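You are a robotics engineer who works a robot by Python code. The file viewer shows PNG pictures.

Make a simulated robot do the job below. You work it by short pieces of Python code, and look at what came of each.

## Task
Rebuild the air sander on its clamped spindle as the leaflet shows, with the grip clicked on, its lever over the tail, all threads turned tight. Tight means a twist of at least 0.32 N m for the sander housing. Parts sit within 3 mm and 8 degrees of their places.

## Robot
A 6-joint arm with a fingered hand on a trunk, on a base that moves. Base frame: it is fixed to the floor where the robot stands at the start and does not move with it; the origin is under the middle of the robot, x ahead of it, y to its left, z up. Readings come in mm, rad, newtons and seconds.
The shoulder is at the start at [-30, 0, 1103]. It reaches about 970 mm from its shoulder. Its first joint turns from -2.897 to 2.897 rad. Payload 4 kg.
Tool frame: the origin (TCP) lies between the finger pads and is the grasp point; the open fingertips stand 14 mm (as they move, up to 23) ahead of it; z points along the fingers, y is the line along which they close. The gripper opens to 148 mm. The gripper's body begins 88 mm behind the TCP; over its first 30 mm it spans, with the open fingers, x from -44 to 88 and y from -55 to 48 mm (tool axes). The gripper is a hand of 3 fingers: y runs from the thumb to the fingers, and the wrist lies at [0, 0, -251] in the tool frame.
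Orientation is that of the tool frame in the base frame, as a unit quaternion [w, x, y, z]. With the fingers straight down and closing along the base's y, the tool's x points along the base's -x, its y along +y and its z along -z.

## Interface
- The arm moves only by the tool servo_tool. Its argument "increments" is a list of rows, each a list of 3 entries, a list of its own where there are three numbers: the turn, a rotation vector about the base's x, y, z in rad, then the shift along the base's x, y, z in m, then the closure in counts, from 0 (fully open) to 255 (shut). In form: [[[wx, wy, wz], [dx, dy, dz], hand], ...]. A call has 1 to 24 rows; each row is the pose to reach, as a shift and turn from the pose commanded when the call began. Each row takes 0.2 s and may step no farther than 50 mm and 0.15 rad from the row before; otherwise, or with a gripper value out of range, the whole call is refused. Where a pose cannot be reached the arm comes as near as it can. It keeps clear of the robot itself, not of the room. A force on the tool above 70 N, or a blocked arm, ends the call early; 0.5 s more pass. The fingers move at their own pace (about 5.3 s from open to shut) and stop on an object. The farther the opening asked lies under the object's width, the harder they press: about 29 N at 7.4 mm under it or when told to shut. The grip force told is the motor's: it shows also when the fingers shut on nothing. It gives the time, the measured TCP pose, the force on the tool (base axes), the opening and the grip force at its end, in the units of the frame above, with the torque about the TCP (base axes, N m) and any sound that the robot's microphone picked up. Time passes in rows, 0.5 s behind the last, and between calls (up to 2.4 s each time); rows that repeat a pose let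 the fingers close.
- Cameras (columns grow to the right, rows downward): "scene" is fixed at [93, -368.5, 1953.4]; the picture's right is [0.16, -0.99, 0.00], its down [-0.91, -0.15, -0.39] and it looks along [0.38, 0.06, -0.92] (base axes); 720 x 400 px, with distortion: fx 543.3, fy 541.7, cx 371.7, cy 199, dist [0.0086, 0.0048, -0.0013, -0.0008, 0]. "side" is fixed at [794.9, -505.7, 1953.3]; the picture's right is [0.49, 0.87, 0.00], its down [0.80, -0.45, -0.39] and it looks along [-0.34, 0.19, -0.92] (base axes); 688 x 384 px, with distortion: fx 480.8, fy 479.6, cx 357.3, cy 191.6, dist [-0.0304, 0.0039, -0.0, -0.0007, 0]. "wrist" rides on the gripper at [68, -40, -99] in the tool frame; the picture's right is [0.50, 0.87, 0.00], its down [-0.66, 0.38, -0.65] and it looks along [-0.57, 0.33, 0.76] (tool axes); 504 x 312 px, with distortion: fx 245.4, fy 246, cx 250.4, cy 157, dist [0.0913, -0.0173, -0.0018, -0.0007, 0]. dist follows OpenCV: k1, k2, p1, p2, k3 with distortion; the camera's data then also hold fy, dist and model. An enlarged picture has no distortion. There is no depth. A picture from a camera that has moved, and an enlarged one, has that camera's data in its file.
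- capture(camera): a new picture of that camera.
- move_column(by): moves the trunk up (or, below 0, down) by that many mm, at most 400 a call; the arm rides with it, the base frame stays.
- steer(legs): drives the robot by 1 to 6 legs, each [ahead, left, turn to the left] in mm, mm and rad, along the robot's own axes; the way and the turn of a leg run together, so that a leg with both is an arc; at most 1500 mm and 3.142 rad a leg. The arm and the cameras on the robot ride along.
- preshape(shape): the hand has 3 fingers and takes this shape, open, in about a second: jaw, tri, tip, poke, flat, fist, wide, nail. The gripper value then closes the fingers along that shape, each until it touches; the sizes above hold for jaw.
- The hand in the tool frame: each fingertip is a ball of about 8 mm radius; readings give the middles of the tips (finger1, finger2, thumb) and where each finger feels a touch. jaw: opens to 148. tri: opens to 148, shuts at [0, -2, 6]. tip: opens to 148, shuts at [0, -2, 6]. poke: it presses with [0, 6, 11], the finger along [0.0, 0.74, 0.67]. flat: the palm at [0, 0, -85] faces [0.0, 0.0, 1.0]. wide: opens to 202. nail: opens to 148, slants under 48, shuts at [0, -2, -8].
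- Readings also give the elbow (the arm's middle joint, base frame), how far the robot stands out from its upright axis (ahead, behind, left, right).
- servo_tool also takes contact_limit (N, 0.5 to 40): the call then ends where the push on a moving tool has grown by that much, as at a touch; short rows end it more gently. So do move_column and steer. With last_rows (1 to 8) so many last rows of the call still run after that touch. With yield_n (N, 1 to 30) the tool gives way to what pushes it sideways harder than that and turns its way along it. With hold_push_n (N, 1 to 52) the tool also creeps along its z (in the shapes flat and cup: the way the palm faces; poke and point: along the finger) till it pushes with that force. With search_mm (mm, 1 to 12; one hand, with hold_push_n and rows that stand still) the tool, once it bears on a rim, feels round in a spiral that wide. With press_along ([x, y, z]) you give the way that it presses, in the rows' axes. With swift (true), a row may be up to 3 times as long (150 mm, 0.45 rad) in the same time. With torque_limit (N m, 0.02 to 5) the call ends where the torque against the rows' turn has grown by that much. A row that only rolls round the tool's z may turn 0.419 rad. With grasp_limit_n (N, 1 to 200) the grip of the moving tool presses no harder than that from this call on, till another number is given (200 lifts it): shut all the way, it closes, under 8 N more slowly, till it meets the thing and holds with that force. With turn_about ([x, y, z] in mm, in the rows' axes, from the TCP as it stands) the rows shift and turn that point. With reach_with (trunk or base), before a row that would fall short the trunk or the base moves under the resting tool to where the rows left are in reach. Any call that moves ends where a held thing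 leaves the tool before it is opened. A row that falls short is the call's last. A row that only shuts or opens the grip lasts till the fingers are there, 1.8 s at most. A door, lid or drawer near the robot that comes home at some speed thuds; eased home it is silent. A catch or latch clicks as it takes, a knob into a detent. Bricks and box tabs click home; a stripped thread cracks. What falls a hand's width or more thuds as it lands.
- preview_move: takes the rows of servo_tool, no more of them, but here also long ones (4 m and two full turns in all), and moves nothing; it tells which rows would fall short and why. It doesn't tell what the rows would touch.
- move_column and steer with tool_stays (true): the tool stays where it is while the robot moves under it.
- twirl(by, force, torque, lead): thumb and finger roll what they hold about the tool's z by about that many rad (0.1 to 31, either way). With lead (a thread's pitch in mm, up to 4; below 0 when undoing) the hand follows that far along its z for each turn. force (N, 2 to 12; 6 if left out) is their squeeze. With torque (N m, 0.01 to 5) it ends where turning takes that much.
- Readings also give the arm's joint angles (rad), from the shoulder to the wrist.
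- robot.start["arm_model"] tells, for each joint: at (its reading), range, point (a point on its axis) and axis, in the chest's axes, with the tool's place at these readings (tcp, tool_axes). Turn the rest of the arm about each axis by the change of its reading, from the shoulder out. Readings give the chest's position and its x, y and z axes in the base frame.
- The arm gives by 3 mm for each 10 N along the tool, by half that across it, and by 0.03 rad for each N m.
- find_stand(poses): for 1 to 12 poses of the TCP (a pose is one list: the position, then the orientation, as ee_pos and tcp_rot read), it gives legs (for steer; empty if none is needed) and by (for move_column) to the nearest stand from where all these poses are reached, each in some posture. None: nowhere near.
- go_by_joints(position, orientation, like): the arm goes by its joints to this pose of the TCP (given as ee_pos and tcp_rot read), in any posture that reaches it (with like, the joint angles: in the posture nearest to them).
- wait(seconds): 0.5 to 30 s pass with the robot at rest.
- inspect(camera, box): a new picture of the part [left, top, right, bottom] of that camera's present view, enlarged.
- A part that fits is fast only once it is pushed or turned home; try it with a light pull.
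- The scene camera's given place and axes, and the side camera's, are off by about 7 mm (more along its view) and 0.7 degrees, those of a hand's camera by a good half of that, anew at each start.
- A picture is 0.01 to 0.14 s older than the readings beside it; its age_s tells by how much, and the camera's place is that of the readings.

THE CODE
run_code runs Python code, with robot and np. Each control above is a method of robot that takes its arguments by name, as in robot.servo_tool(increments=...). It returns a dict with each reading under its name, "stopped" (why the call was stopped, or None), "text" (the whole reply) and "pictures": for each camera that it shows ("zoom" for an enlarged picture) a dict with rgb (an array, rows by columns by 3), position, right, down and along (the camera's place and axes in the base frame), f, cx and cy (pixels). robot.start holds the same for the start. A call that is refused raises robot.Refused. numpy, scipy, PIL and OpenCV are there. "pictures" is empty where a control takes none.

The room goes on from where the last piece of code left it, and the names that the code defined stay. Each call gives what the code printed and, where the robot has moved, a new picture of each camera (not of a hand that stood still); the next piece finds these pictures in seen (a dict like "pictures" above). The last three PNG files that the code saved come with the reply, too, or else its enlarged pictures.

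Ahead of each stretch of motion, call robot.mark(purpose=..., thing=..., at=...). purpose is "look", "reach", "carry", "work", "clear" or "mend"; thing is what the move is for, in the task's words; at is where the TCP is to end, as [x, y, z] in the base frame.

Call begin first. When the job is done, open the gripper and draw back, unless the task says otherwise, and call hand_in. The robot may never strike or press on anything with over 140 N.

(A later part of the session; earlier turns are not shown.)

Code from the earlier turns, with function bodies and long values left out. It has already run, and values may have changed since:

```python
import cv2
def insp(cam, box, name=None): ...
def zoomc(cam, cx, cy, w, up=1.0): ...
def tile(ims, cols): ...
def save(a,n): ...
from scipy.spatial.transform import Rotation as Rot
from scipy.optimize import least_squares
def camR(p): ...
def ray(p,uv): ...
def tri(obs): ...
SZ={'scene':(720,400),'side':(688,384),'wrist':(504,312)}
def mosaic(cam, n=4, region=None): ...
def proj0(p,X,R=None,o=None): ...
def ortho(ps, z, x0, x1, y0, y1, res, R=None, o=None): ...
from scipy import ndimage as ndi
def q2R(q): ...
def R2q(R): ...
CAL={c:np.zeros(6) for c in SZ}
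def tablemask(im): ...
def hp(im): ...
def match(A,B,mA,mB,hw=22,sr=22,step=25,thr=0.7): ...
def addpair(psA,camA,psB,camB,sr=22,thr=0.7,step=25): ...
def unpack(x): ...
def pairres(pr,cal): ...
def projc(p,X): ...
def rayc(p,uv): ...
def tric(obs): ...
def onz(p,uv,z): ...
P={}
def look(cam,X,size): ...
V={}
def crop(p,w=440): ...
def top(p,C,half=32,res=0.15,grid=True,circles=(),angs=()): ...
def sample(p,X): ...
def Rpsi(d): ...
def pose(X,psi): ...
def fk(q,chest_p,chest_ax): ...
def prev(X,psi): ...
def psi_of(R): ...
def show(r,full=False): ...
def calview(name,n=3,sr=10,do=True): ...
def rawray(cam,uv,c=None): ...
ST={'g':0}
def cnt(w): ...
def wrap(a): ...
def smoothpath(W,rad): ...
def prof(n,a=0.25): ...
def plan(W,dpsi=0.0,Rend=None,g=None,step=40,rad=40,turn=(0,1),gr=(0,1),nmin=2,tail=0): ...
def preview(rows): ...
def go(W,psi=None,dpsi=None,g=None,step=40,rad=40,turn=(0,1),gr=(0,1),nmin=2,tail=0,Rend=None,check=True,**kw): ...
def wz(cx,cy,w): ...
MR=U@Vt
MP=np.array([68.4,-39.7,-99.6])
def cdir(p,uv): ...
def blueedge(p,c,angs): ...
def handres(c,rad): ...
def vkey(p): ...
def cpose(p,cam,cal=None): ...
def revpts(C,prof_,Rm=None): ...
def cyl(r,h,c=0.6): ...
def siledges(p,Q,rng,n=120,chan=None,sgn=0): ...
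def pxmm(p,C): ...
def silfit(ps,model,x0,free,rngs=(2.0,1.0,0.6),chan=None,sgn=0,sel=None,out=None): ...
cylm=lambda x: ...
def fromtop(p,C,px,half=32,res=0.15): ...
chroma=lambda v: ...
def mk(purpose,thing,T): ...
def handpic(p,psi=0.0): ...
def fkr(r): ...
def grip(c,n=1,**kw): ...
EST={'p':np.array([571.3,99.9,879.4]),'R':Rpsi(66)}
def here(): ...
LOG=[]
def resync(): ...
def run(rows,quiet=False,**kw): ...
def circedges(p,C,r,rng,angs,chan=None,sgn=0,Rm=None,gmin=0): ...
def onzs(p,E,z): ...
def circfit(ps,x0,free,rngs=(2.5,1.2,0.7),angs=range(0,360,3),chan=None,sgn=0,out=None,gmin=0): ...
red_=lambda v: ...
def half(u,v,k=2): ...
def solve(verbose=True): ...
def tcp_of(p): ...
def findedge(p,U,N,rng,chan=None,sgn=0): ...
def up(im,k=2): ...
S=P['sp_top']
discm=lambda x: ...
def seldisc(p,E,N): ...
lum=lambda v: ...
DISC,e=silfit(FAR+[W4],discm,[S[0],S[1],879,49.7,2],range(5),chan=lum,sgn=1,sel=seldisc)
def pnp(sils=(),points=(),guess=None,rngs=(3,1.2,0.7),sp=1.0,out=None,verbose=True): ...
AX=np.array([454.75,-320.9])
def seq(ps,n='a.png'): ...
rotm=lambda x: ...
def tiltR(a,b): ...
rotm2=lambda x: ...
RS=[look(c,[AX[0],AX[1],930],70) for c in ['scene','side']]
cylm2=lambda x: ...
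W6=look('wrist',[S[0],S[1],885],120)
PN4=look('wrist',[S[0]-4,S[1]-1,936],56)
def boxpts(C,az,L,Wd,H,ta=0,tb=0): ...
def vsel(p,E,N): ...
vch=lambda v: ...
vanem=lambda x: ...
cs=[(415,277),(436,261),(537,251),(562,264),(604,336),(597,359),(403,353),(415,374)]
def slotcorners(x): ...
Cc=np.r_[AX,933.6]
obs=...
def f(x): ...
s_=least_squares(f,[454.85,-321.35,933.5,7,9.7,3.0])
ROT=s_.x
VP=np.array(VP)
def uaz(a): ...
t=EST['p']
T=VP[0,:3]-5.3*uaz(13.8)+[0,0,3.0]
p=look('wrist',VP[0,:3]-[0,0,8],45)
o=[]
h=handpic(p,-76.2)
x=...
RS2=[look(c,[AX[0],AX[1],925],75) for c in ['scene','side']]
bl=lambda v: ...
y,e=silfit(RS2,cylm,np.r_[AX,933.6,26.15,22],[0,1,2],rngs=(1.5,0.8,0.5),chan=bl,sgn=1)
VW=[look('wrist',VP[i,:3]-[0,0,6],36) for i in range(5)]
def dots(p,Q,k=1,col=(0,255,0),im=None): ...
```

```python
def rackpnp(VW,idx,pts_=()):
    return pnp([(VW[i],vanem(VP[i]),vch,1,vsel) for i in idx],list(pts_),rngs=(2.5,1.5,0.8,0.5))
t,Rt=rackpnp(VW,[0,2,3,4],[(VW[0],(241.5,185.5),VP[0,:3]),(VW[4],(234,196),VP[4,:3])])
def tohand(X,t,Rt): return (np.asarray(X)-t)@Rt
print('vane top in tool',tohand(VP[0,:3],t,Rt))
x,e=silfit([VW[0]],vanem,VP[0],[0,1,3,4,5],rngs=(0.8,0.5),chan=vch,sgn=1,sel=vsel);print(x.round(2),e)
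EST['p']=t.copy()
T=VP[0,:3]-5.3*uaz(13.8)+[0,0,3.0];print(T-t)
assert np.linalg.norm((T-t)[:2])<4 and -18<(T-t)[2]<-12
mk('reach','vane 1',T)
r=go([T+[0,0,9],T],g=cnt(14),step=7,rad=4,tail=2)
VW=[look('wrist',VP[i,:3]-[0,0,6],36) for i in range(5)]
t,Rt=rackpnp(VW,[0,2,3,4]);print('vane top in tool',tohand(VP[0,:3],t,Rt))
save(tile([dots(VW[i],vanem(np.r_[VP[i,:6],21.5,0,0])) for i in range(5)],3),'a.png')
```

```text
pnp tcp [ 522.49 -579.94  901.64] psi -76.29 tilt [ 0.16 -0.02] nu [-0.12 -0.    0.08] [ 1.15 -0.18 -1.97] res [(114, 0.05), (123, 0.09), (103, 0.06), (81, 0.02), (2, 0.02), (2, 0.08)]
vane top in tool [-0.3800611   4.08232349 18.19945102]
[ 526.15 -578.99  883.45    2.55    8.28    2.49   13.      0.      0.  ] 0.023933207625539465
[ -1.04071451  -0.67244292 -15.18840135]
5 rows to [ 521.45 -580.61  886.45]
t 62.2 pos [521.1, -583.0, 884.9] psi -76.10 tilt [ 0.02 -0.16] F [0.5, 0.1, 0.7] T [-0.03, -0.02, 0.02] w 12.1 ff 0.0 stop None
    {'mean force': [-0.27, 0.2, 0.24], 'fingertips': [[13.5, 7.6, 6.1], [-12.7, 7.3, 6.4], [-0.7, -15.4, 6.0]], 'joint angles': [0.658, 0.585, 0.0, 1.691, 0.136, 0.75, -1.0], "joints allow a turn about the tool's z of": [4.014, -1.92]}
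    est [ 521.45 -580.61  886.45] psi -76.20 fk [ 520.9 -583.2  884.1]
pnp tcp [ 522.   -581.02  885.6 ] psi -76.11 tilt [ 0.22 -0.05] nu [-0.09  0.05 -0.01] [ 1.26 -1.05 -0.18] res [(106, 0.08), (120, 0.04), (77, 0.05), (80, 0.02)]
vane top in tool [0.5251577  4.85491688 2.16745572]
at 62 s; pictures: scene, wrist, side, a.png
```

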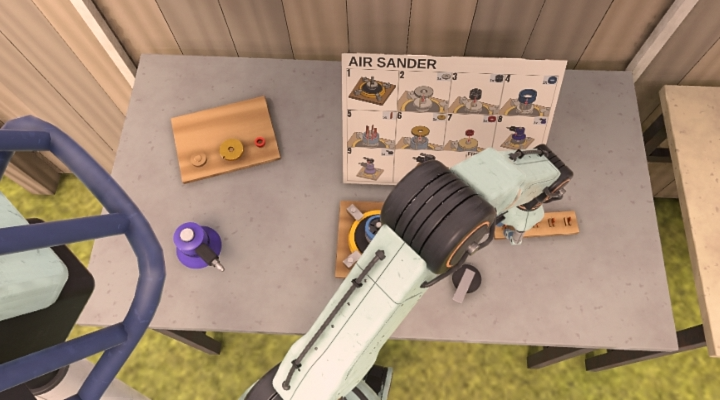

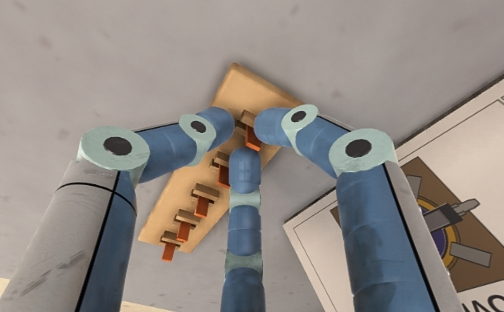

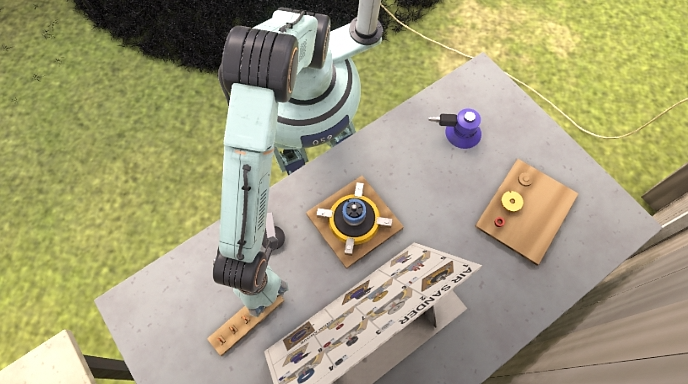

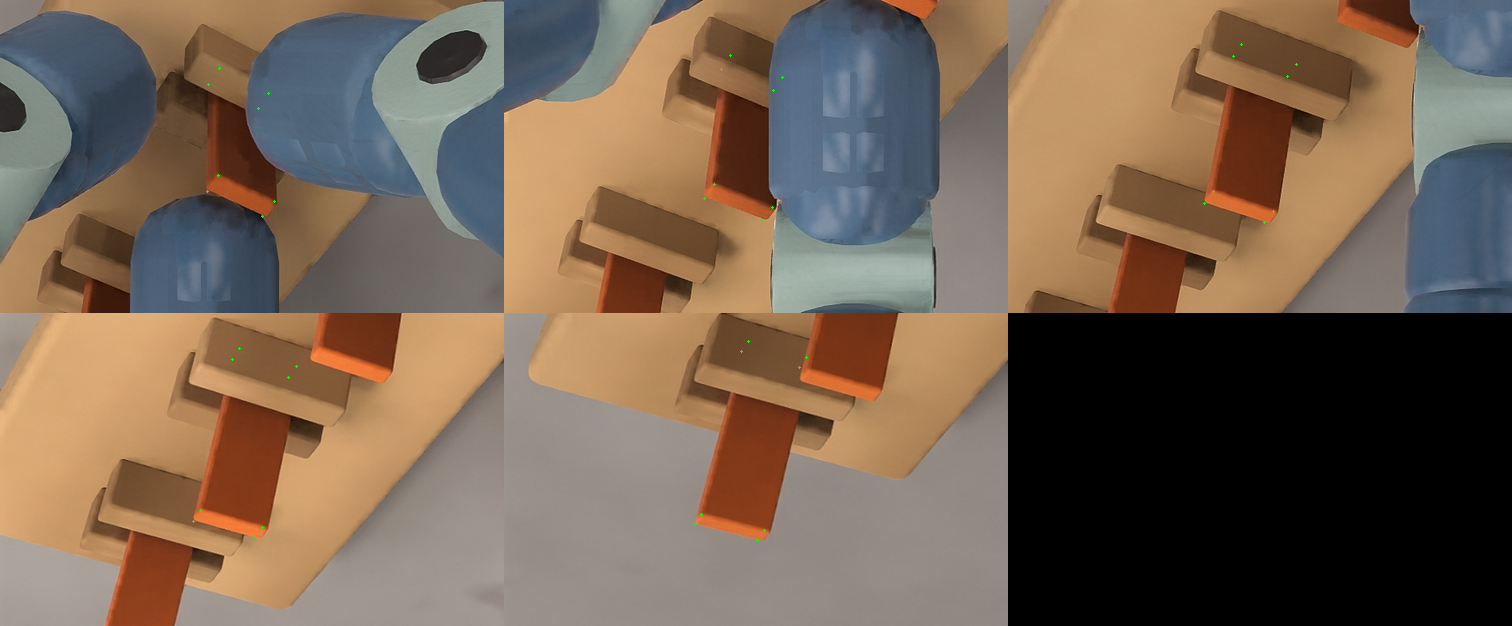

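```python
EST['p']=t.copy()
r=grip(255,2,grasp_limit_n=6)
def hlook(Xt,size):
    """enlarged wrist picture centred on a point given in the tool frame"""
    c=robot.start['pictures']['wrist'];cw=CAL['wrist'];R=MR@Rot.from_rotvec(cw[:3]).as_matrix();o=MP+MR@cw[3:]
    v=(np.asarray(Xt,float)-o)@R
    uv,_=cv2.projectPoints(v[None],np.zeros(3),np.zeros(3),np.array([[c['f'],0,c['cx']],[0,c['fy'],c['cy']],[0,0,1]]),c['dist']); uv=uv.ravel()
    W,H=SZ['wrist']; h=size*c['f']/v[2]; w=h*W/H
    p=insp('wrist',[uv[0]-w/2,uv[1]-h/2,uv[0]+w/2,uv[1]+h/2]);p['cam']='wrist';return p
def toolpic(p):
    q={k:v for k,v in p.items() if k!='_R'};q.update(position=MP.copy(),right=MR[:,0],down=MR[:,1],along=MR[:,2]);return q
p=hlook([0,4,14],30)
Q=np.array([[i*1.25,3.8+j*3.8,z] for i in(-1,1) for j in(-1,1) for z in (2.2,23.7)])
save(dots(toolpic(p),Q,2),'a.png')
```

```text
t 63.3 pos [521.0, -582.9, 884.9] psi -76.10 tilt [-0.07 -0.09] F [-0.1, 2.0, 0.3] T [-0.04, 0.04, -0.02] w 0.1 ff 5.8 stop None
    {'mean force': [-0.07, 0.04, 0.12], 'fingertips': [[7.1, 3.3, 6.1], [-7.2, 2.8, 6.6], [0.2, -5.3, 5.1]], 'touch': [[0.8, 3.0, 6.2], [-0.6, 3.2, 5.6], [0.2, 0.1, 5.8]], 'joint angles': [0.658, 0.585, 0.0, 1.691, 0.136, 0.75, -1.0], "joints allow a turn about the tool's z of": [4.014, -1.92]}
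at 63 s; pictures: scene, wrist, side, a.png
```

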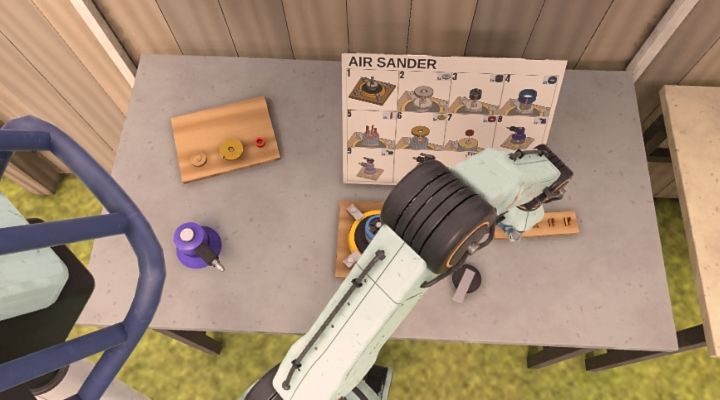

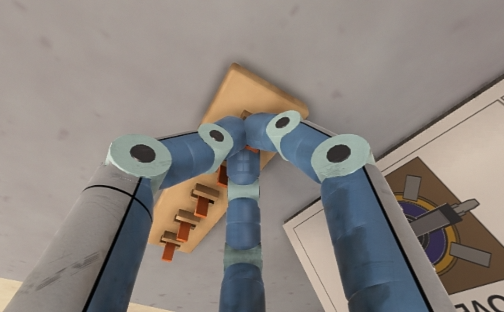

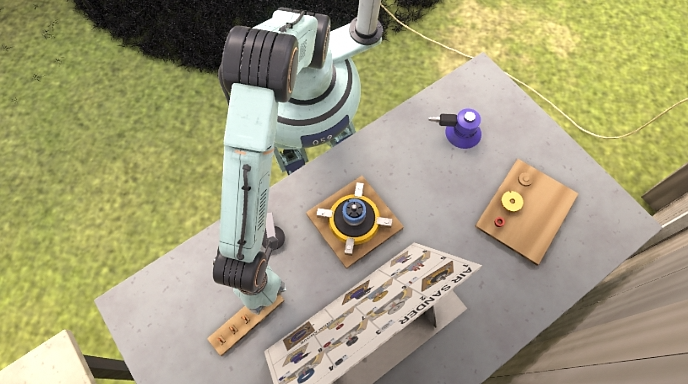

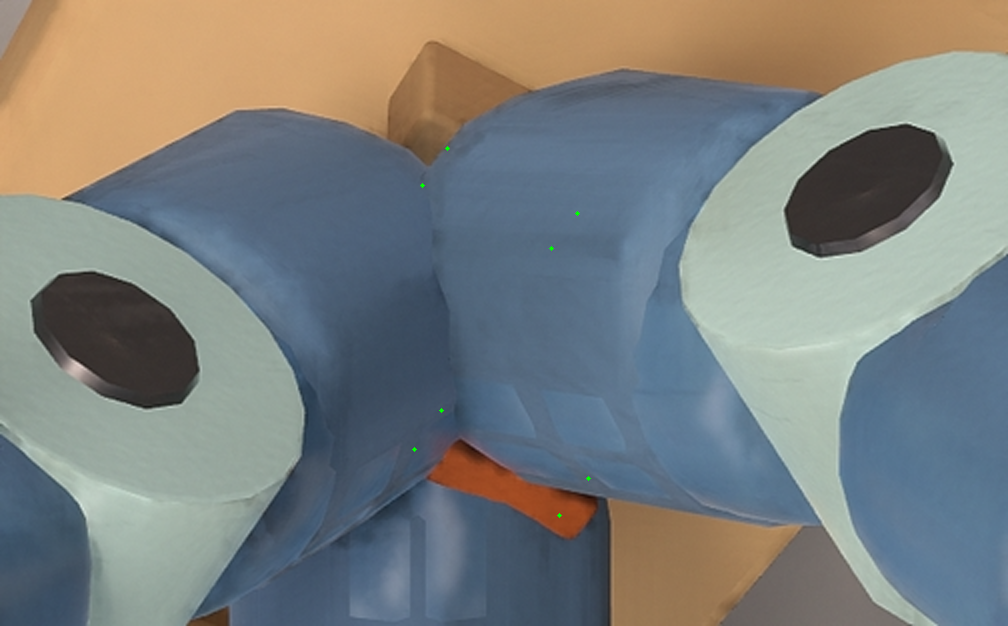

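```python
HV0=p
def slotpos(az,r=13.9): return np.r_[ROT[:2],0]+r*uaz(az)
ROT[:3]=[455.1,-321.3,933.6]
az=ROT[3]+144;t=EST['p']
T=slotpos(az)+4.3*uaz(az);T[2]=933.6+23.3+11
mk('carry','vane 1',T)
r=go([[t[0],t[1],t[2]+22]],step=8,check=False)
assert len(r.get('touch',[]))>=2
r=go([[t[0],t[1],975],[T[0],T[1]-20,1000],T+[0,0,18],T],psi=az-270,step=35,rad=35,turn=(0.1,0.85),tail=2)
p=hlook([0,4,14],30);HV1=p
Q=np.array([[i*1.25,4.3+j*3.8,z] for i in(-1,1) for j in(-1,1) for z in (1.6,23.1)])
save(dots(toolpic(p),Q,2),'a.png')
SV=[look(c,slotpos(az)+[0,0,948],40) for c in ['scene','side']]
save(tile([q['rgb'] for q in SV],2),'b.png')
W6=look('wrist',[S[0],S[1],890],120);PN=look('wrist',[S[0],S[1],938],56);save(up(PN['rgb']),'c.png')
```

```text
4 rows to [ 522.   -581.02  907.6 ]
t 64.6 pos [521.3, -582.9, 906.8] psi -76.10 tilt [-0.07 -0.09] F [-0.2, -0.2, -1.1] T [0.03, 0.0, -0.02] w 0.1 ff 6.1 stop None
    {'fingertips': [[7.4, 2.8, 5.0], [-7.2, 2.8, 6.6], [0.2, -5.3, 5.1]], 'touch': [[1.5, 2.8, 6.0], [-1.0, 4.0, 4.8], [0.4, 0.6, 5.2]], 'joint angles': [0.661, 0.546, 0.0, 1.686, 0.131, 0.794, -0.995], "joints allow a turn about the tool's z of": [4.014, -1.92]}
    est [ 522.   -581.02  907.6 ] psi -76.20 fk [ 520.8 -582.4  906.3]
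16 rows to [ 439.24 -312.38  967.9 ]
t 67.9 pos [436.4, -313.6, 968.3] psi -119.07 tilt [-0.06  0.1 ] F [0.2, -0.6, -1.0] T [0.0, -0.01, 0.01] w 0.1 ff 6.6 stop None
    {'mean force': [-0.07, -0.03, 0.14], 'fingertips': [[6.7, 3.4, 5.9], [-6.5, 3.9, 5.7], [0.2, -5.3, 5.1]], 'touch': [[1.2, 4.4, 5.9], [-1.6, 3.2, 4.9], [-0.1, -0.2, 5.8]], 'joint angles': [0.164, 0.017, 0.0, 2.3, 0.044, 0.675, 0.302], "joints allow a turn about the tool's z of": [2.618, -3.316]}
    est [ 439.24 -312.38  967.9 ] psi -119.36 fk [ 438.2 -313.   968.8]
at 68 s; pictures: scene, wrist, side, a.png, b.png, c.png
```

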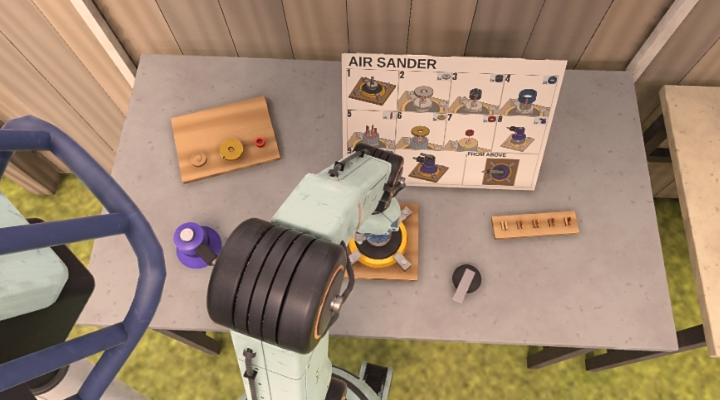

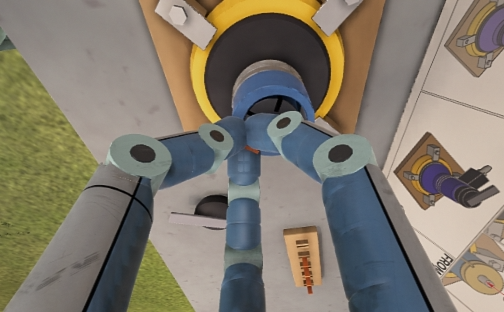

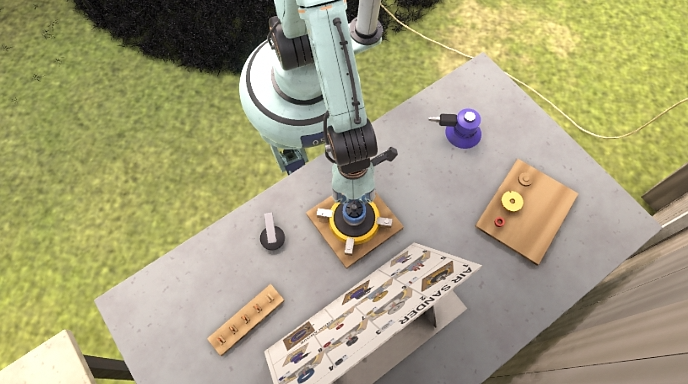

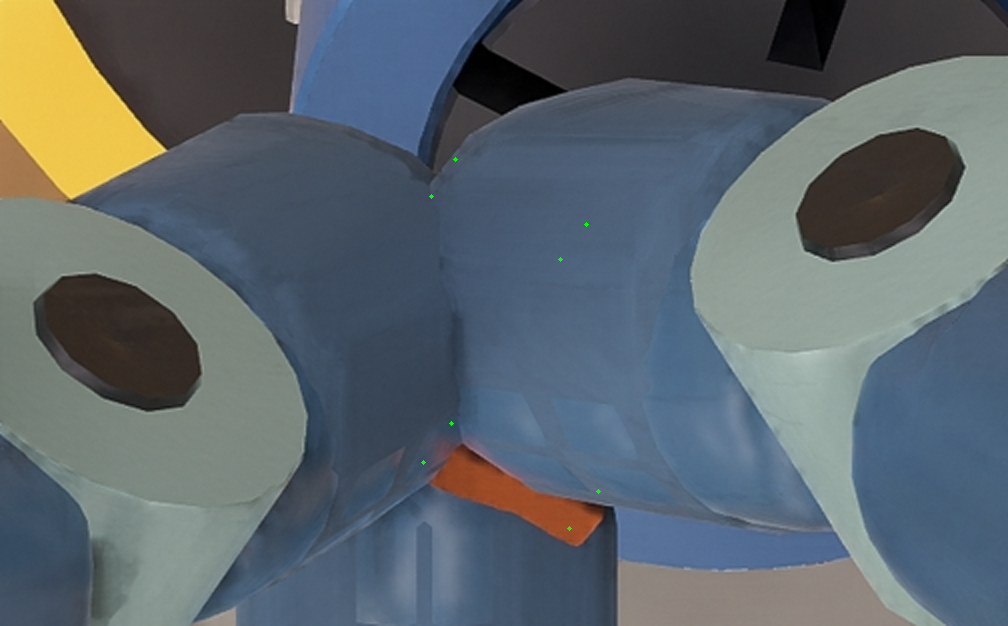

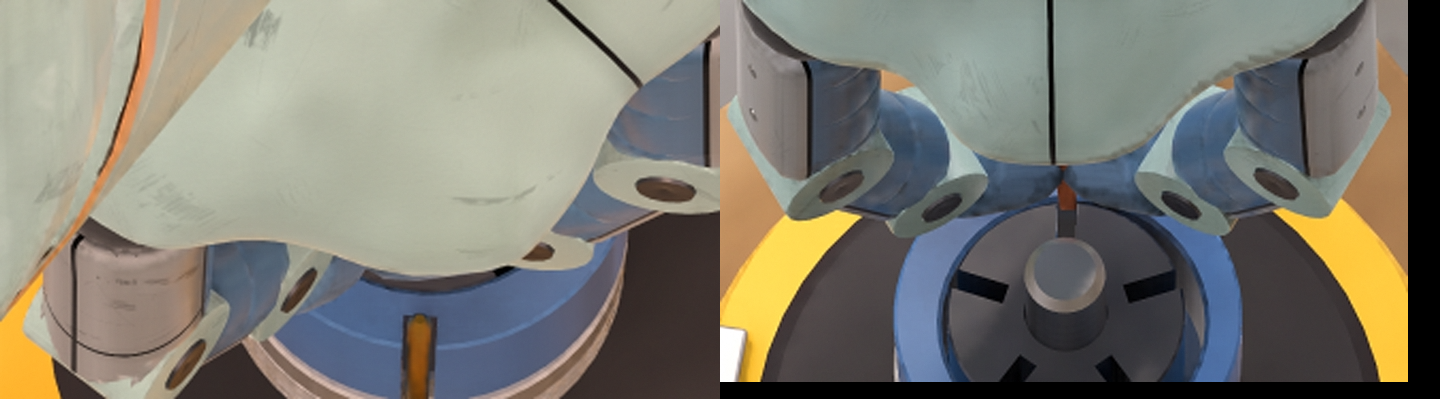

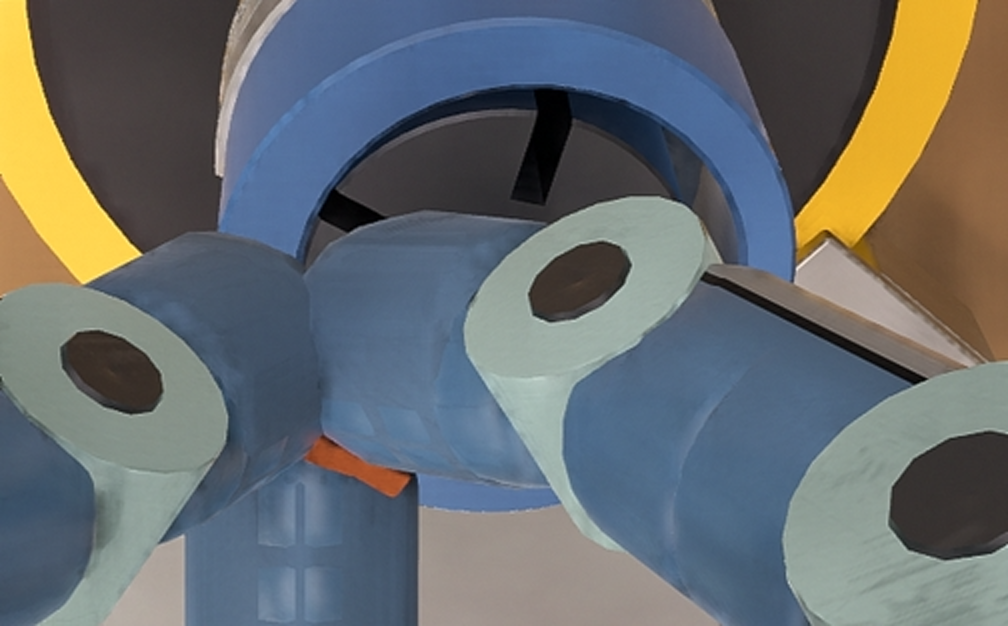

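```python
def slotsegs(x,ks):
    out=[]
    for k in ks:
        u=uaz(x[3]+72*k);v=np.array([-u[1],u[0],0]);C=x[:3];w=x[5]/2
        out+=[(C+(x[4]+0.5)*u+w*v,C+17.0*u+w*v,v,14),(C+(x[4]+0.5)*u-w*v,C+17.0*u-w*v,-v,14),(C+x[4]*u-(w-0.5)*v,C+x[4]*u+(w-0.5)*v,-u,6)]
    return out
def px(p,U):
    im=p['rgb'].astype(float);return np.stack([ndi.map_coordinates(im[...,c],[U[:,1],U[:,0]],order=1,mode='nearest') for c in range(3)],-1)
def segedges(p,segs,rg):
    res=[]
    for A,B,n,m in segs:
        X=A+np.linspace(0,1,m)[:,None]*(B-A);U=projc(p,X);d=U[-1]-U[0];N=np.array([d[1],-d[0]]);N/=np.linalg.norm(N)
        N*=np.sign((projc(p,A+n)-U[0])@N);N=np.tile(N,(m,1));k=pxmm(p,A)
        E,ok,g=findedge(p,U,N,max(rg*k,2),lambda v:v[...,1],1)
        a=px(p,E+0.35*k*N);b=px(p,E-0.35*k*N)
        ok&=(a[:,1]>1.35*b[:,1])&(np.abs(a[:,2]-a[:,0])<0.3*a[:,1]+3)&(a[:,0]<1.3*a[:,1])
        res.append((E[ok],N[ok],k))
    return res
def segres(p,segs,ed):
    r=[]
    for (A,B,n,m),(E,N,k) in zip(segs,ed):
        U=projc(p,np.array([A,B]));d=U[1]-U[0];nn=np.array([d[1],-d[0]])/np.linalg.norm(d);r.append((E-U[0])@nn/k)
    return np.concatenate(r)
def rotfit(ps,x0,free=(0,1,3),ks=range(5)):
    x=np.array(x0,float);free=list(free)
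    for rg in (0.9,0.5):
        ed=[segedges(p,slotsegs(x,ks),rg) for p in ps]
        def f(y):
            xx=x.copy();xx[free]=y;return np.concatenate([segres(p,slotsegs(xx,ks),e) for p,e in zip(ps,ed)])
        s=least_squares(f,x[free],loss='cauchy',f_scale=0.1);x[free]=s.x
    return x,np.median(np.abs(s.fun)),len(s.fun)
print(rotfit(RS,ROT,(0,1,2,3,4,5)));print(rotfit(RS2,ROT,(0,1,2,3,4,5)));print(rotfit([RS2[1]],ROT));print(rotfit([SV[1]],ROT))
def vpnp(W,PN,ks,out=None,points=()):
    pnp([(W,discm(DISC),lum,1,seldisc)],list(points),verbose=False)
    key=vkey(W);NS=np.array([0.0012]*3+[1.0]*3);Q=discm(DISC)
    for rg in (1.0,0.5):
        k=pxmm(W,Q.mean(0));E,N=siledges(W,Q,2.5,n=160,chan=lum,sgn=1);m=seldisc(W,E,N);E=E[m];N=N[m]
        sg=slotsegs(ROT,ks);ed=segedges(PN,sg,rg)
        def f(n,raw=False):
            CAL['nu'][key]=n
            a=((E*N).sum(1)-(projc(W,Q)@N.T).max(0))/k;b=segres(PN,sg,ed)
            c=[(projc(p,X)-uv)/pxmm(p,X) for p,uv,X in points]
            if raw: return a,b
            ro=lambda e:np.sign(e)*np.sqrt(np.log1p(e**2))
            return np.concatenate([n/NS,ro(a/0.2)*0.7,ro(b/0.15)]+[e/0.08 for e in c])
        s=least_squares(f,CAL['nu'][key],x_scale=NS);a,b=f(s.x,True)
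    t,Rt=tcp_of(W)
    print('vpnp tcp',t.round(2),'psi %.2f'%psi_of(Rt),'tilt',np.degrees(Rt[:2,2]).round(2),'nu',np.degrees(s.x[:3]).round(2),s.x[3:].round(2),len(a),np.median(np.abs(a)).round(3),len(b),np.median(np.abs(b)).round(3))
    if out is not None:
        im=up(PN['rgb'])
        for E,N,k in ed:
            for e in E: cv2.circle(im,(int(round(e[0]*2+.5)),int(round(e[1]*2+.5))),1,(0,255,255),-1)
        out.append(dots(PN,slotcorners(ROT),2,im=im))
    return t,Rt
ROT=rotfit([RS2[1],SV[1]],ROT)[0];print(ROT)
o=[];t,Rt=vpnp(W6,PN,[1,2],o)
sv=look('side',slotpos(az)+[0,0,942],16)
Qt=np.array([[i*1.25,8.2,z] for i in(-1,1) for z in (14,23.1)])
save(tile([o[0],dots(sv,t+Qt@Rt.T,1)],1),'a.png')
```

```text
(array([ 454.8290115 , -321.28824024,  933.28737924,    6.78880653,
          9.5407796 ,    3.0844843 ]), np.float64(0.07013466148142367), 270)
(array([ 455.17647163, -321.13319543,  933.23990511,    6.71019192,
          9.5285929 ,    3.06833487]), np.float64(0.02198784839188033), 204)
(array([ 455.30597081, -321.17102544,  933.6       ,    6.63730665,
          9.56560266,    2.9299522 ]), np.float64(0.07629056415669189), 156)
(array([ 455.23582745, -321.1068198 ,  933.6       ,    6.60735834,
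          9.56560266,    2.9299522 ]), np.float64(0.07424917640653289), 124)
[ 455.27558077 -321.13980344  933.6           6.61453056    9.56560266
    2.9299522 ]
vpnp tcp [ 438.21 -311.13  969.12] psi -119.14 tilt [-0.21  0.08] nu [-0.01 -0.04 -0.02] [ 1.21 -0.64  0.32] 100 0.035 47 0.056
at 68 s; pictures: a.png
```

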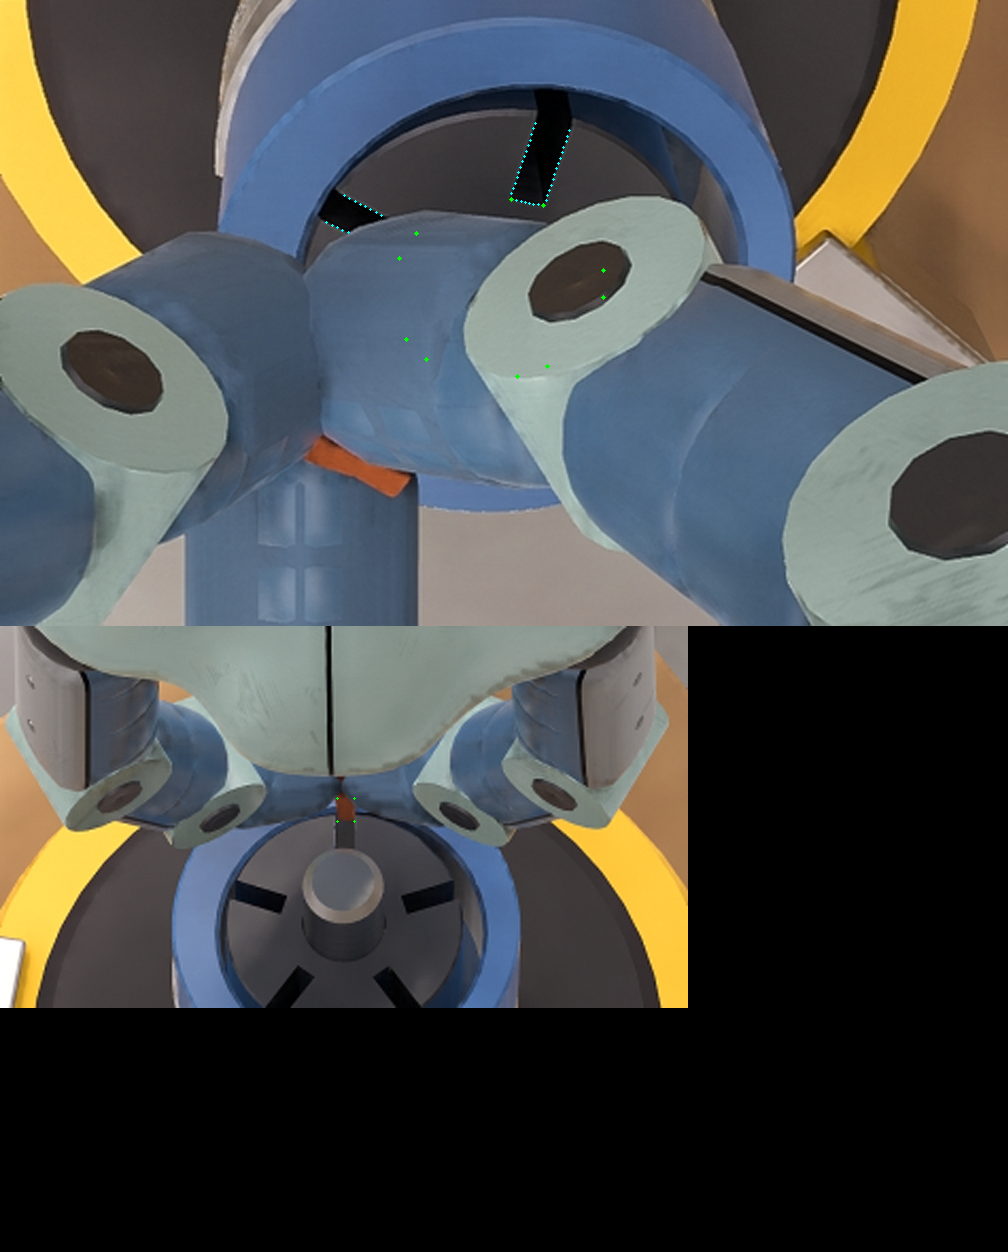

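```python
ROT=rotfit([RS2[1],SV[1],sv],[455.15,-321.12,933.27,6.7,9.53,3.07])[0];print(ROT)
t,Rt=vpnp(W6,PN,[1,2])
def prof1(p,X,chan):
    return chan(sample(p,X))
def vane_x(p,t,Rt,zs=(17,19,21),y=8.2):
    xs=np.arange(-3.5,3.5,0.02);out=[]
    for z in zs:
        v=prof1(p,t+np.c_[xs,np.full(len(xs),y),np.full(len(xs),z)]@Rt.T,lambda v:v[...,0]-v[...,2]);g=ndi.gaussian_filter1d(v,6,order=1)
        out.append((z,round(xs[g.argmax()],2),round(xs[g.argmin()],2),round((xs[g.argmax()]+xs[g.argmin()])/2,2)))
    return np.array(out)
print(vane_x(sv,t,Rt))
az=ROT[3]+144
print('slot centre in tool',tohand(slotpos(az)+[0,0,ROT[2]],t,Rt))
ys=np.arange(4,12,0.02);v=prof1(sv,t+np.c_[0*ys,ys,0*ys+23.1]@Rt.T,lambda v:v[...,0]-v[...,2]);print('bottom inner corner y (z=23.1)',ys[ndi.gaussian_filter1d(v,6,order=1).argmin()])
tp=toolpic(HV1)
for uv in [(579,548),(432,487),(520,519),(606,512)]:
    o_,d_=rayc(tp,half(*uv));print(uv,[(o_+d_*(z-o_[2])/d_[2]).round(2) for z in (1.0,1.6,2.2)])
u=projc(sv,t+np.array([0,8.2,20])@Rt.T).astype(int)
save(up(dots(sv,t+Qt@Rt.T)[u[1]-40:u[1]+50,u[0]-50:u[0]+50],6),'a.png')
```

```text
[ 455.15606961 -321.09212373  933.27          6.66601048    9.53
    3.07      ]
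vpnp tcp [ 438.03 -311.02  968.85] psi -119.13 tilt [-0.11  0.01] nu [-0.09  0.04  0.03] [ 0.86 -1.07  0.44] 100 0.059 47 0.019
[[ 1.70e+01 -1.52e+00  1.24e+00 -1.40e-01]
 [ 1.90e+01 -1.36e+00  1.32e+00 -2.00e-02]
 [ 2.10e+01 -1.26e+00  1.30e+00  2.00e-02]]
slot centre in tool [-0.38543562  6.02567931 35.56894332]
bottom inner corner y (z=23.1) 8.23999999999991
(579, 548) [array([-1.61,  8.83,  1.  ]), array([-2.04,  9.11,  1.6 ]), array([-2.46,  9.39,  2.2 ])]
(432, 487) [array([-1.89,  1.32,  1.  ]), array([-2.31,  1.56,  1.6 ]), array([-2.74,  1.79,  2.2 ])]
(520, 519) [array([-1.5 ,  5.65,  1.  ]), array([-1.92,  5.91,  1.6 ]), array([-2.34,  6.17,  2.2 ])]
(606, 512) [array([0.8 , 8.77, 1.  ]), array([0.39, 9.05, 1.6 ]), array([-0.02,  9.33,  2.2 ])]
at 68 s; pictures: a.png
```

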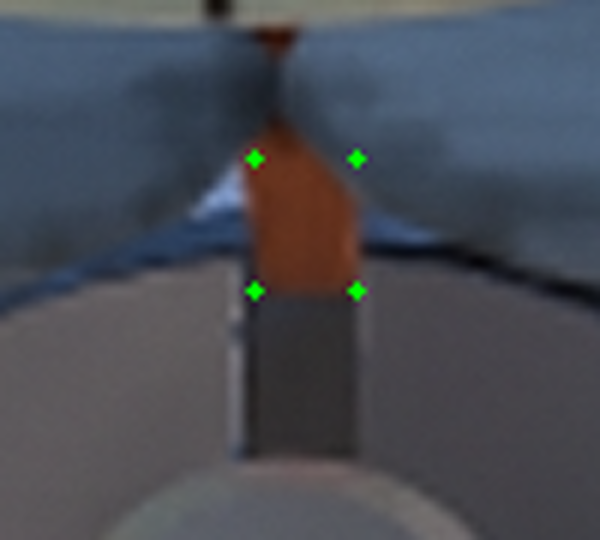

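```python
VB=np.array([0.05,4.55,22.8])
def vtarget(az,Rt,h,r=13.9): return slotpos(az,r)+[0,0,ROT[2]+h]-Rt@VB
def vcheck(k,az,show_=True):
    global W6,PN
    W6=look('wrist',[S[0],S[1],890],120);PN=look('wrist',[S[0],S[1],934],50);o=[]
    t,Rt=vpnp(W6,PN,[k-1,k],o);s=tohand(slotpos(az)+[0,0,ROT[2]],t,Rt)
    print('slot - vane bottom, tool axes',(s-VB).round(2))
    if show_: save(o[0],'a.png')
    return t,Rt,s-VB
EST['p']=t.copy();T=vtarget(az,Rt,1.3)
mk('carry','vane 1',vtarget(az,Rt,-7))
r=go([T+[0,0,7],T],psi=az-270-0.2,step=5,rad=3,tail=2)
t,Rt,d=vcheck(2,az)
sv=look('side',slotpos(az)+[0,0,942],16);print(vane_x(sv,t,Rt,(15,17,19)))
u=projc(sv,t+np.array([0,8.2,20])@Rt.T).astype(int)
save(up(dots(sv,t+Qt@Rt.T)[u[1]-40:u[1]+50,u[0]-50:u[0]+50],6),'b.png')
```

```text
6 rows to [ 439.08 -312.11  957.38]
t 69.2 pos [437.9, -315.6, 955.3] psi -119.49 tilt [-0.02  0.26] F [0.1, 0.6, -0.4] T [0.01, -0.01, -0.04] w 0.1 ff 5.9 stop None
    {'mean force': [-0.04, -0.55, -0.17], 'fingertips': [[6.7, 3.4, 5.9], [-7.2, 4.6, 4.6], [0.2, -5.3, 5.1]], 'touch': [[0.7, 4.4, 6.4], [-0.8, 4.0, 4.6], [-1.1, 0.7, 5.1]], 'joint angles': [0.169, 0.049, 0.0, 2.311, 0.049, 0.637, 0.302], "joints allow a turn about the tool's z of": [2.618, -3.316]}
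    est [ 439.08 -312.11  957.38] psi -119.53 fk [ 437.6 -314.6  955.2]
vpnp tcp [ 438.65 -313.17  956.08] psi -119.59 tilt [-0.07  0.12] nu [0.04 0.02 0.01] [-0.25 -1.84 -3.23] 114 0.04 14 0.016
slot - vane bottom, tool axes [ 1.12 -0.14  0.  ]
[[15.   -1.66  0.64 -0.51]
 [17.   -1.34  0.88 -0.23]
 [19.    3.   -1.82  0.59]]
at 69 s; pictures: scene, wrist, side, a.png, b.png
```

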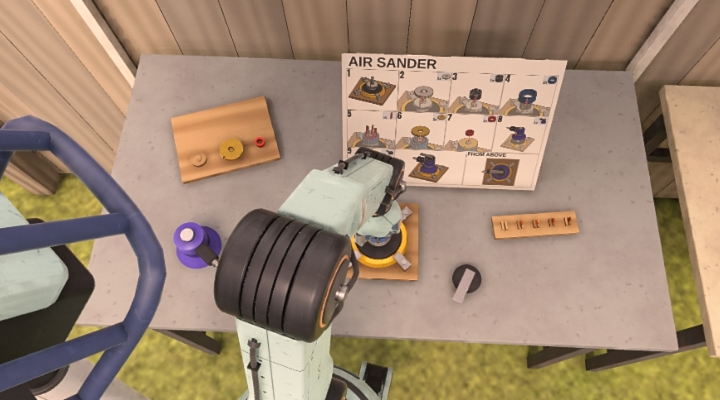

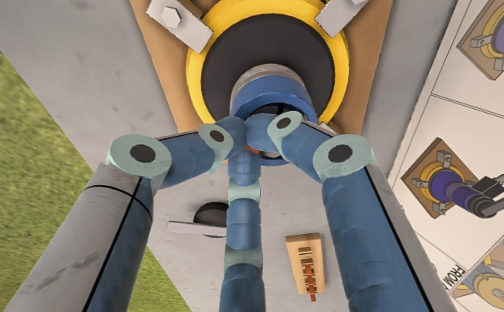

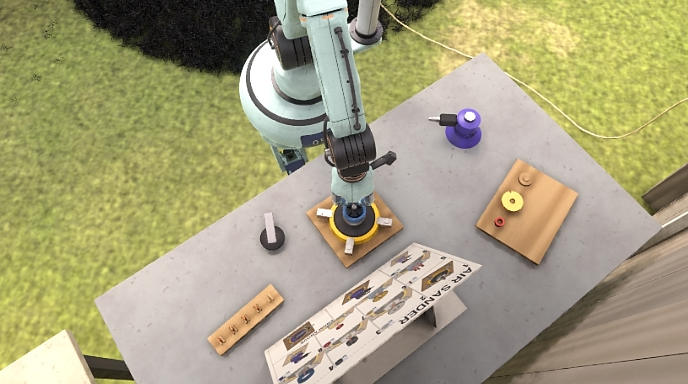

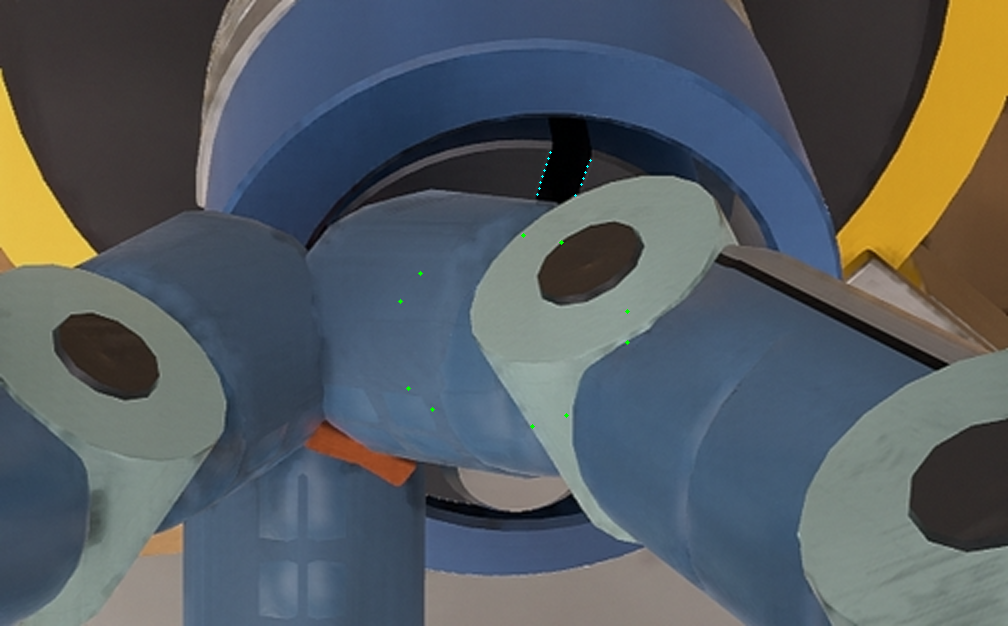

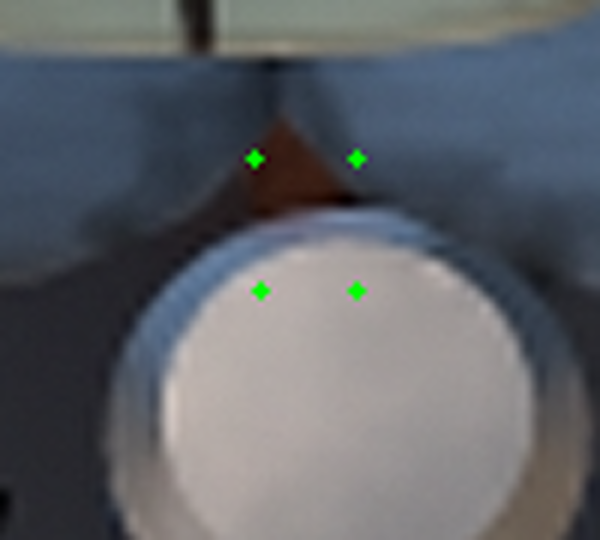

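```python
cp=np.mean([r_['chest position'] for _,r_ in LOG],0);ca=np.mean([r_['chest axes'] for _,r_ in LOG],0)
for e_,r_ in LOG:
    print(r_['time'],'cmd',e_.round(1),'ee-cmd',(np.array(r_['ee_pos'])-e_).round(1),'fk0-cmd',(fk(r_['joint angles'],cp,ca)[0]-e_).round(1),'chest',(np.array(r_['chest position'])-cp).round(1),np.round((np.array(r_['chest axes'])-ca)[[0,0,1],[1,2,2]]*1000,1),r_['robot x, y, heading'],r_['trunk travel left (down, up)'])
```

```text
15.8 cmd [ 454.7 -321.2  963. ] ee-cmd [ 1.   0.3 -0.7] fk0-cmd [ 0.5  0.2 -0.1] chest [-0. -0.  0.] [ 0. -0. -0.] [126.6, -257.1, -0.006] [-254.0, 62.0]
17.3 cmd [ 453.7 -322.6  952.4] ee-cmd [ 0.9 -1.1  1.8] fk0-cmd [ 0.1 -1.6 -0.2] chest [ 0.1 -0.   0. ] [ 0. -0. -0.] [126.6, -257.1, -0.006] [-254.0, 62.0]
19.9 cmd [ 453.4 -322.9  918.6] ee-cmd [ 0.1 -1.2 -0.1] fk0-cmd [-0.  -0.7 -0.1] chest [-0.  -0.1  0. ] [0.  0.1 0.1] [126.6, -257.1, -0.006] [-254.0, 62.0]
21.4 cmd [ 453.9 -322.8  915.3] ee-cmd [-0.3 -1.8  1. ] fk0-cmd [-0.2 -1.  -0.5] chest [-0.  -0.1  0. ] [ 0.  -0.   0.1] [126.6, -257.1, -0.006] [-254.0, 62.0]
22.3 cmd [ 453.9 -322.9  913.1] ee-cmd [-0.8 -1.2  0.3] fk0-cmd [-1.2 -1.9  0.1] chest [-0.1  0.2  0. ] [ 0.   0.1 -0.1] [126.6, -257.1, -0.006] [-254.0, 62.0]
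27.6 cmd [689.4  28.2 903. ] ee-cmd [ 0.2 -1.9 -1.8] fk0-cmd [ 0.4 -1.8 -1.8] chest [0.1 0.1 0. ] [ 0.  -0.1 -0. ] [126.6, -257.1, -0.006] [-254.0, 62.0]
29.2 cmd [655.   62.6 881. ] ee-cmd [-1.1  0.6 -0.4] fk0-cmd [-0.5 -0.2 -1.1] chest [-0.   0.1  0. ] [ 0. -0. -0.] [126.6, -257.1, -0.006] [-254.0, 62.0]
34.8 cmd [ 453.4 -322.9  972.5] ee-cmd [-0.6 -0.5  1. ] fk0-cmd [-1.   0.5  0.1] chest [ 0.1 -0.   0. ] [ 0.  -0.1 -0. ] [126.6, -257.1, -0.006] [-254.0, 62.0]
38.4 cmd [ 453.9 -321.1  930. ] ee-cmd [-0.3 -2.4  1.3] fk0-cmd [-0.2 -1.8 -0.2] chest [-0.   0.1  0. ] [-0.1 -0.  -0.1] [126.6, -257.1, -0.006] [-254.0, 62.0]
45.3 cmd [649.3 127.7 906. ] ee-cmd [-0.1 -1.8 -0.9] fk0-cmd [ 0.4 -1.3 -1. ] chest [0.1 0.1 0. ] [ 0. -0. -0.] [126.6, -257.1, -0.006] [-254.0, 62.0]
46.2 cmd [649.3 127.7 882. ] ee-cmd [ 0.7 -0.8 -0.7] fk0-cmd [ 0.  -1.  -1.3] chest [-0. -0.  0.] [0.  0.1 0.1] [126.6, -257.1, -0.006] [-254.0, 62.0]
53.5 cmd [ 453.6 -322.7  965. ] ee-cmd [-0.9 -1.2  0.4] fk0-cmd [-0.5 -2.  -1. ] chest [-0. -0.  0.] [ 0. -0. -0.] [126.6, -257.1, -0.006] [-254.0, 62.0]
56.7 cmd [ 454.5 -321.2  929.3] ee-cmd [ 0.1 -1.6  1.9] fk0-cmd [-0.2 -1.2  0.5] chest [-0.1 -0.   0. ] [ 0.   0.1 -0. ] [126.6, -257.1, -0.006] [-254.0, 62.0]
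61.1 cmd [ 521.5 -580.6  901.4] ee-cmd [ 0.3 -1.8 -0.2] fk0-cmd [ 0.4 -1.6 -1.1] chest [-0.   0.1  0. ] [ 0. -0. -0.] [126.6, -257.1, -0.006] [-254.0, 62.0]
62.2 cmd [ 521.5 -580.6  886.4] ee-cmd [-0.4 -2.4 -1.6] fk0-cmd [-0.6 -2.6 -2.3] chest [ 0.1 -0.   0. ] [ 0. -0. -0.] [126.6, -257.1, -0.006] [-254.0, 62.0]
64.6 cmd [ 522.  -581.   907.6] ee-cmd [-0.7 -1.9 -0.8] fk0-cmd [-1.3 -1.4 -1.3] chest [ 0.1 -0.   0. ] [ 0. -0. -0.] [126.6, -257.1, -0.006] [-254.0, 62.0]
67.9 cmd [ 439.2 -312.4  967.9] ee-cmd [-2.8 -1.2  0.4] fk0-cmd [-1.  -0.6  0.9] chest [-0. -0.  0.] [ 0.   0.1 -0. ] [126.6, -257.1, -0.006] [-254.0, 62.0]
69.2 cmd [ 439.1 -312.1  957.4] ee-cmd [-1.2 -3.5 -2.1] fk0-cmd [-1.6 -2.5 -2.2] chest [ 0.1 -0.   0. ] [ 0. -0. -0.] [126.6, -257.1, -0.006] [-254.0, 62.0]
at 69 s; pictures: none, as the robot has not moved
```

```python
def nudge(dt,Rt,n=2,tail=1,**kw):
    """shift given in tool axes"""
    d=Rt@np.array(dt,float)
    rows=[(Rot.identity(),d*(i+1)/n,ST['g']) for i in range(n)];rows+=[rows[-1]]*tail
    return run(rows,**kw)
EST['p']=t.copy()
rows=[(Rot.identity(),Rt@np.array(v),255) for v in [(0.1,0,-1.0),(1.05,-0.1,-1.2),(1.05,-0.1,-1.2)]]
r=run(rows)
t,Rt,d=vcheck(2,az)
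sv=look('side',slotpos(az)+[0,0,942],16);print(vane_x(sv,t,Rt,(15,17,19)))
u=projc(sv,t+np.array([0,8.2,20])@Rt.T).astype(int)
save(up(dots(sv,t+Qt@Rt.T)[u[1]-40:u[1]+50,u[0]-50:u[0]+50],6),'b.png')
```

```text
t 69.9 pos [440.7, -313.8, 956.0] psi -119.49 tilt [-0.02  0.26] F [-0.1, 0.9, 0.4] T [0.01, 0.0, 0.04] w 0.1 ff 6.0 stop None
    {'fingertips': [[6.7, 3.4, 5.9], [-7.2, 4.6, 4.6], [0.6, -5.8, 5.1]], 'touch': [[1.0, 4.8, 6.6], [-1.3, 4.3, 4.6], [0.0, 1.5, 5.3]], 'joint angles': [0.166, 0.051, 0.0, 2.306, 0.045, 0.639, 0.309], "joints allow a turn about the tool's z of": [2.618, -3.316]}
    est [ 439.09 -312.21  957.28] psi -119.53 fk [ 439.3 -314.3  955.6]
vpnp tcp [ 440.22 -312.06  956.84] psi -119.59 tilt [-0.06  0.15] nu [0.02 0.05 0.02] [-0.51 -1.91 -0.65] 111 0.037 17 0.024
slot - vane bottom, tool axes [-0.63 -0.95  0.76]
[[15.   -1.7   0.36 -0.67]
 [17.   -1.76  0.94 -0.41]
 [19.   -2.1   1.06 -0.52]]
at 70 s; pictures: scene, wrist, side, a.png, b.png
```

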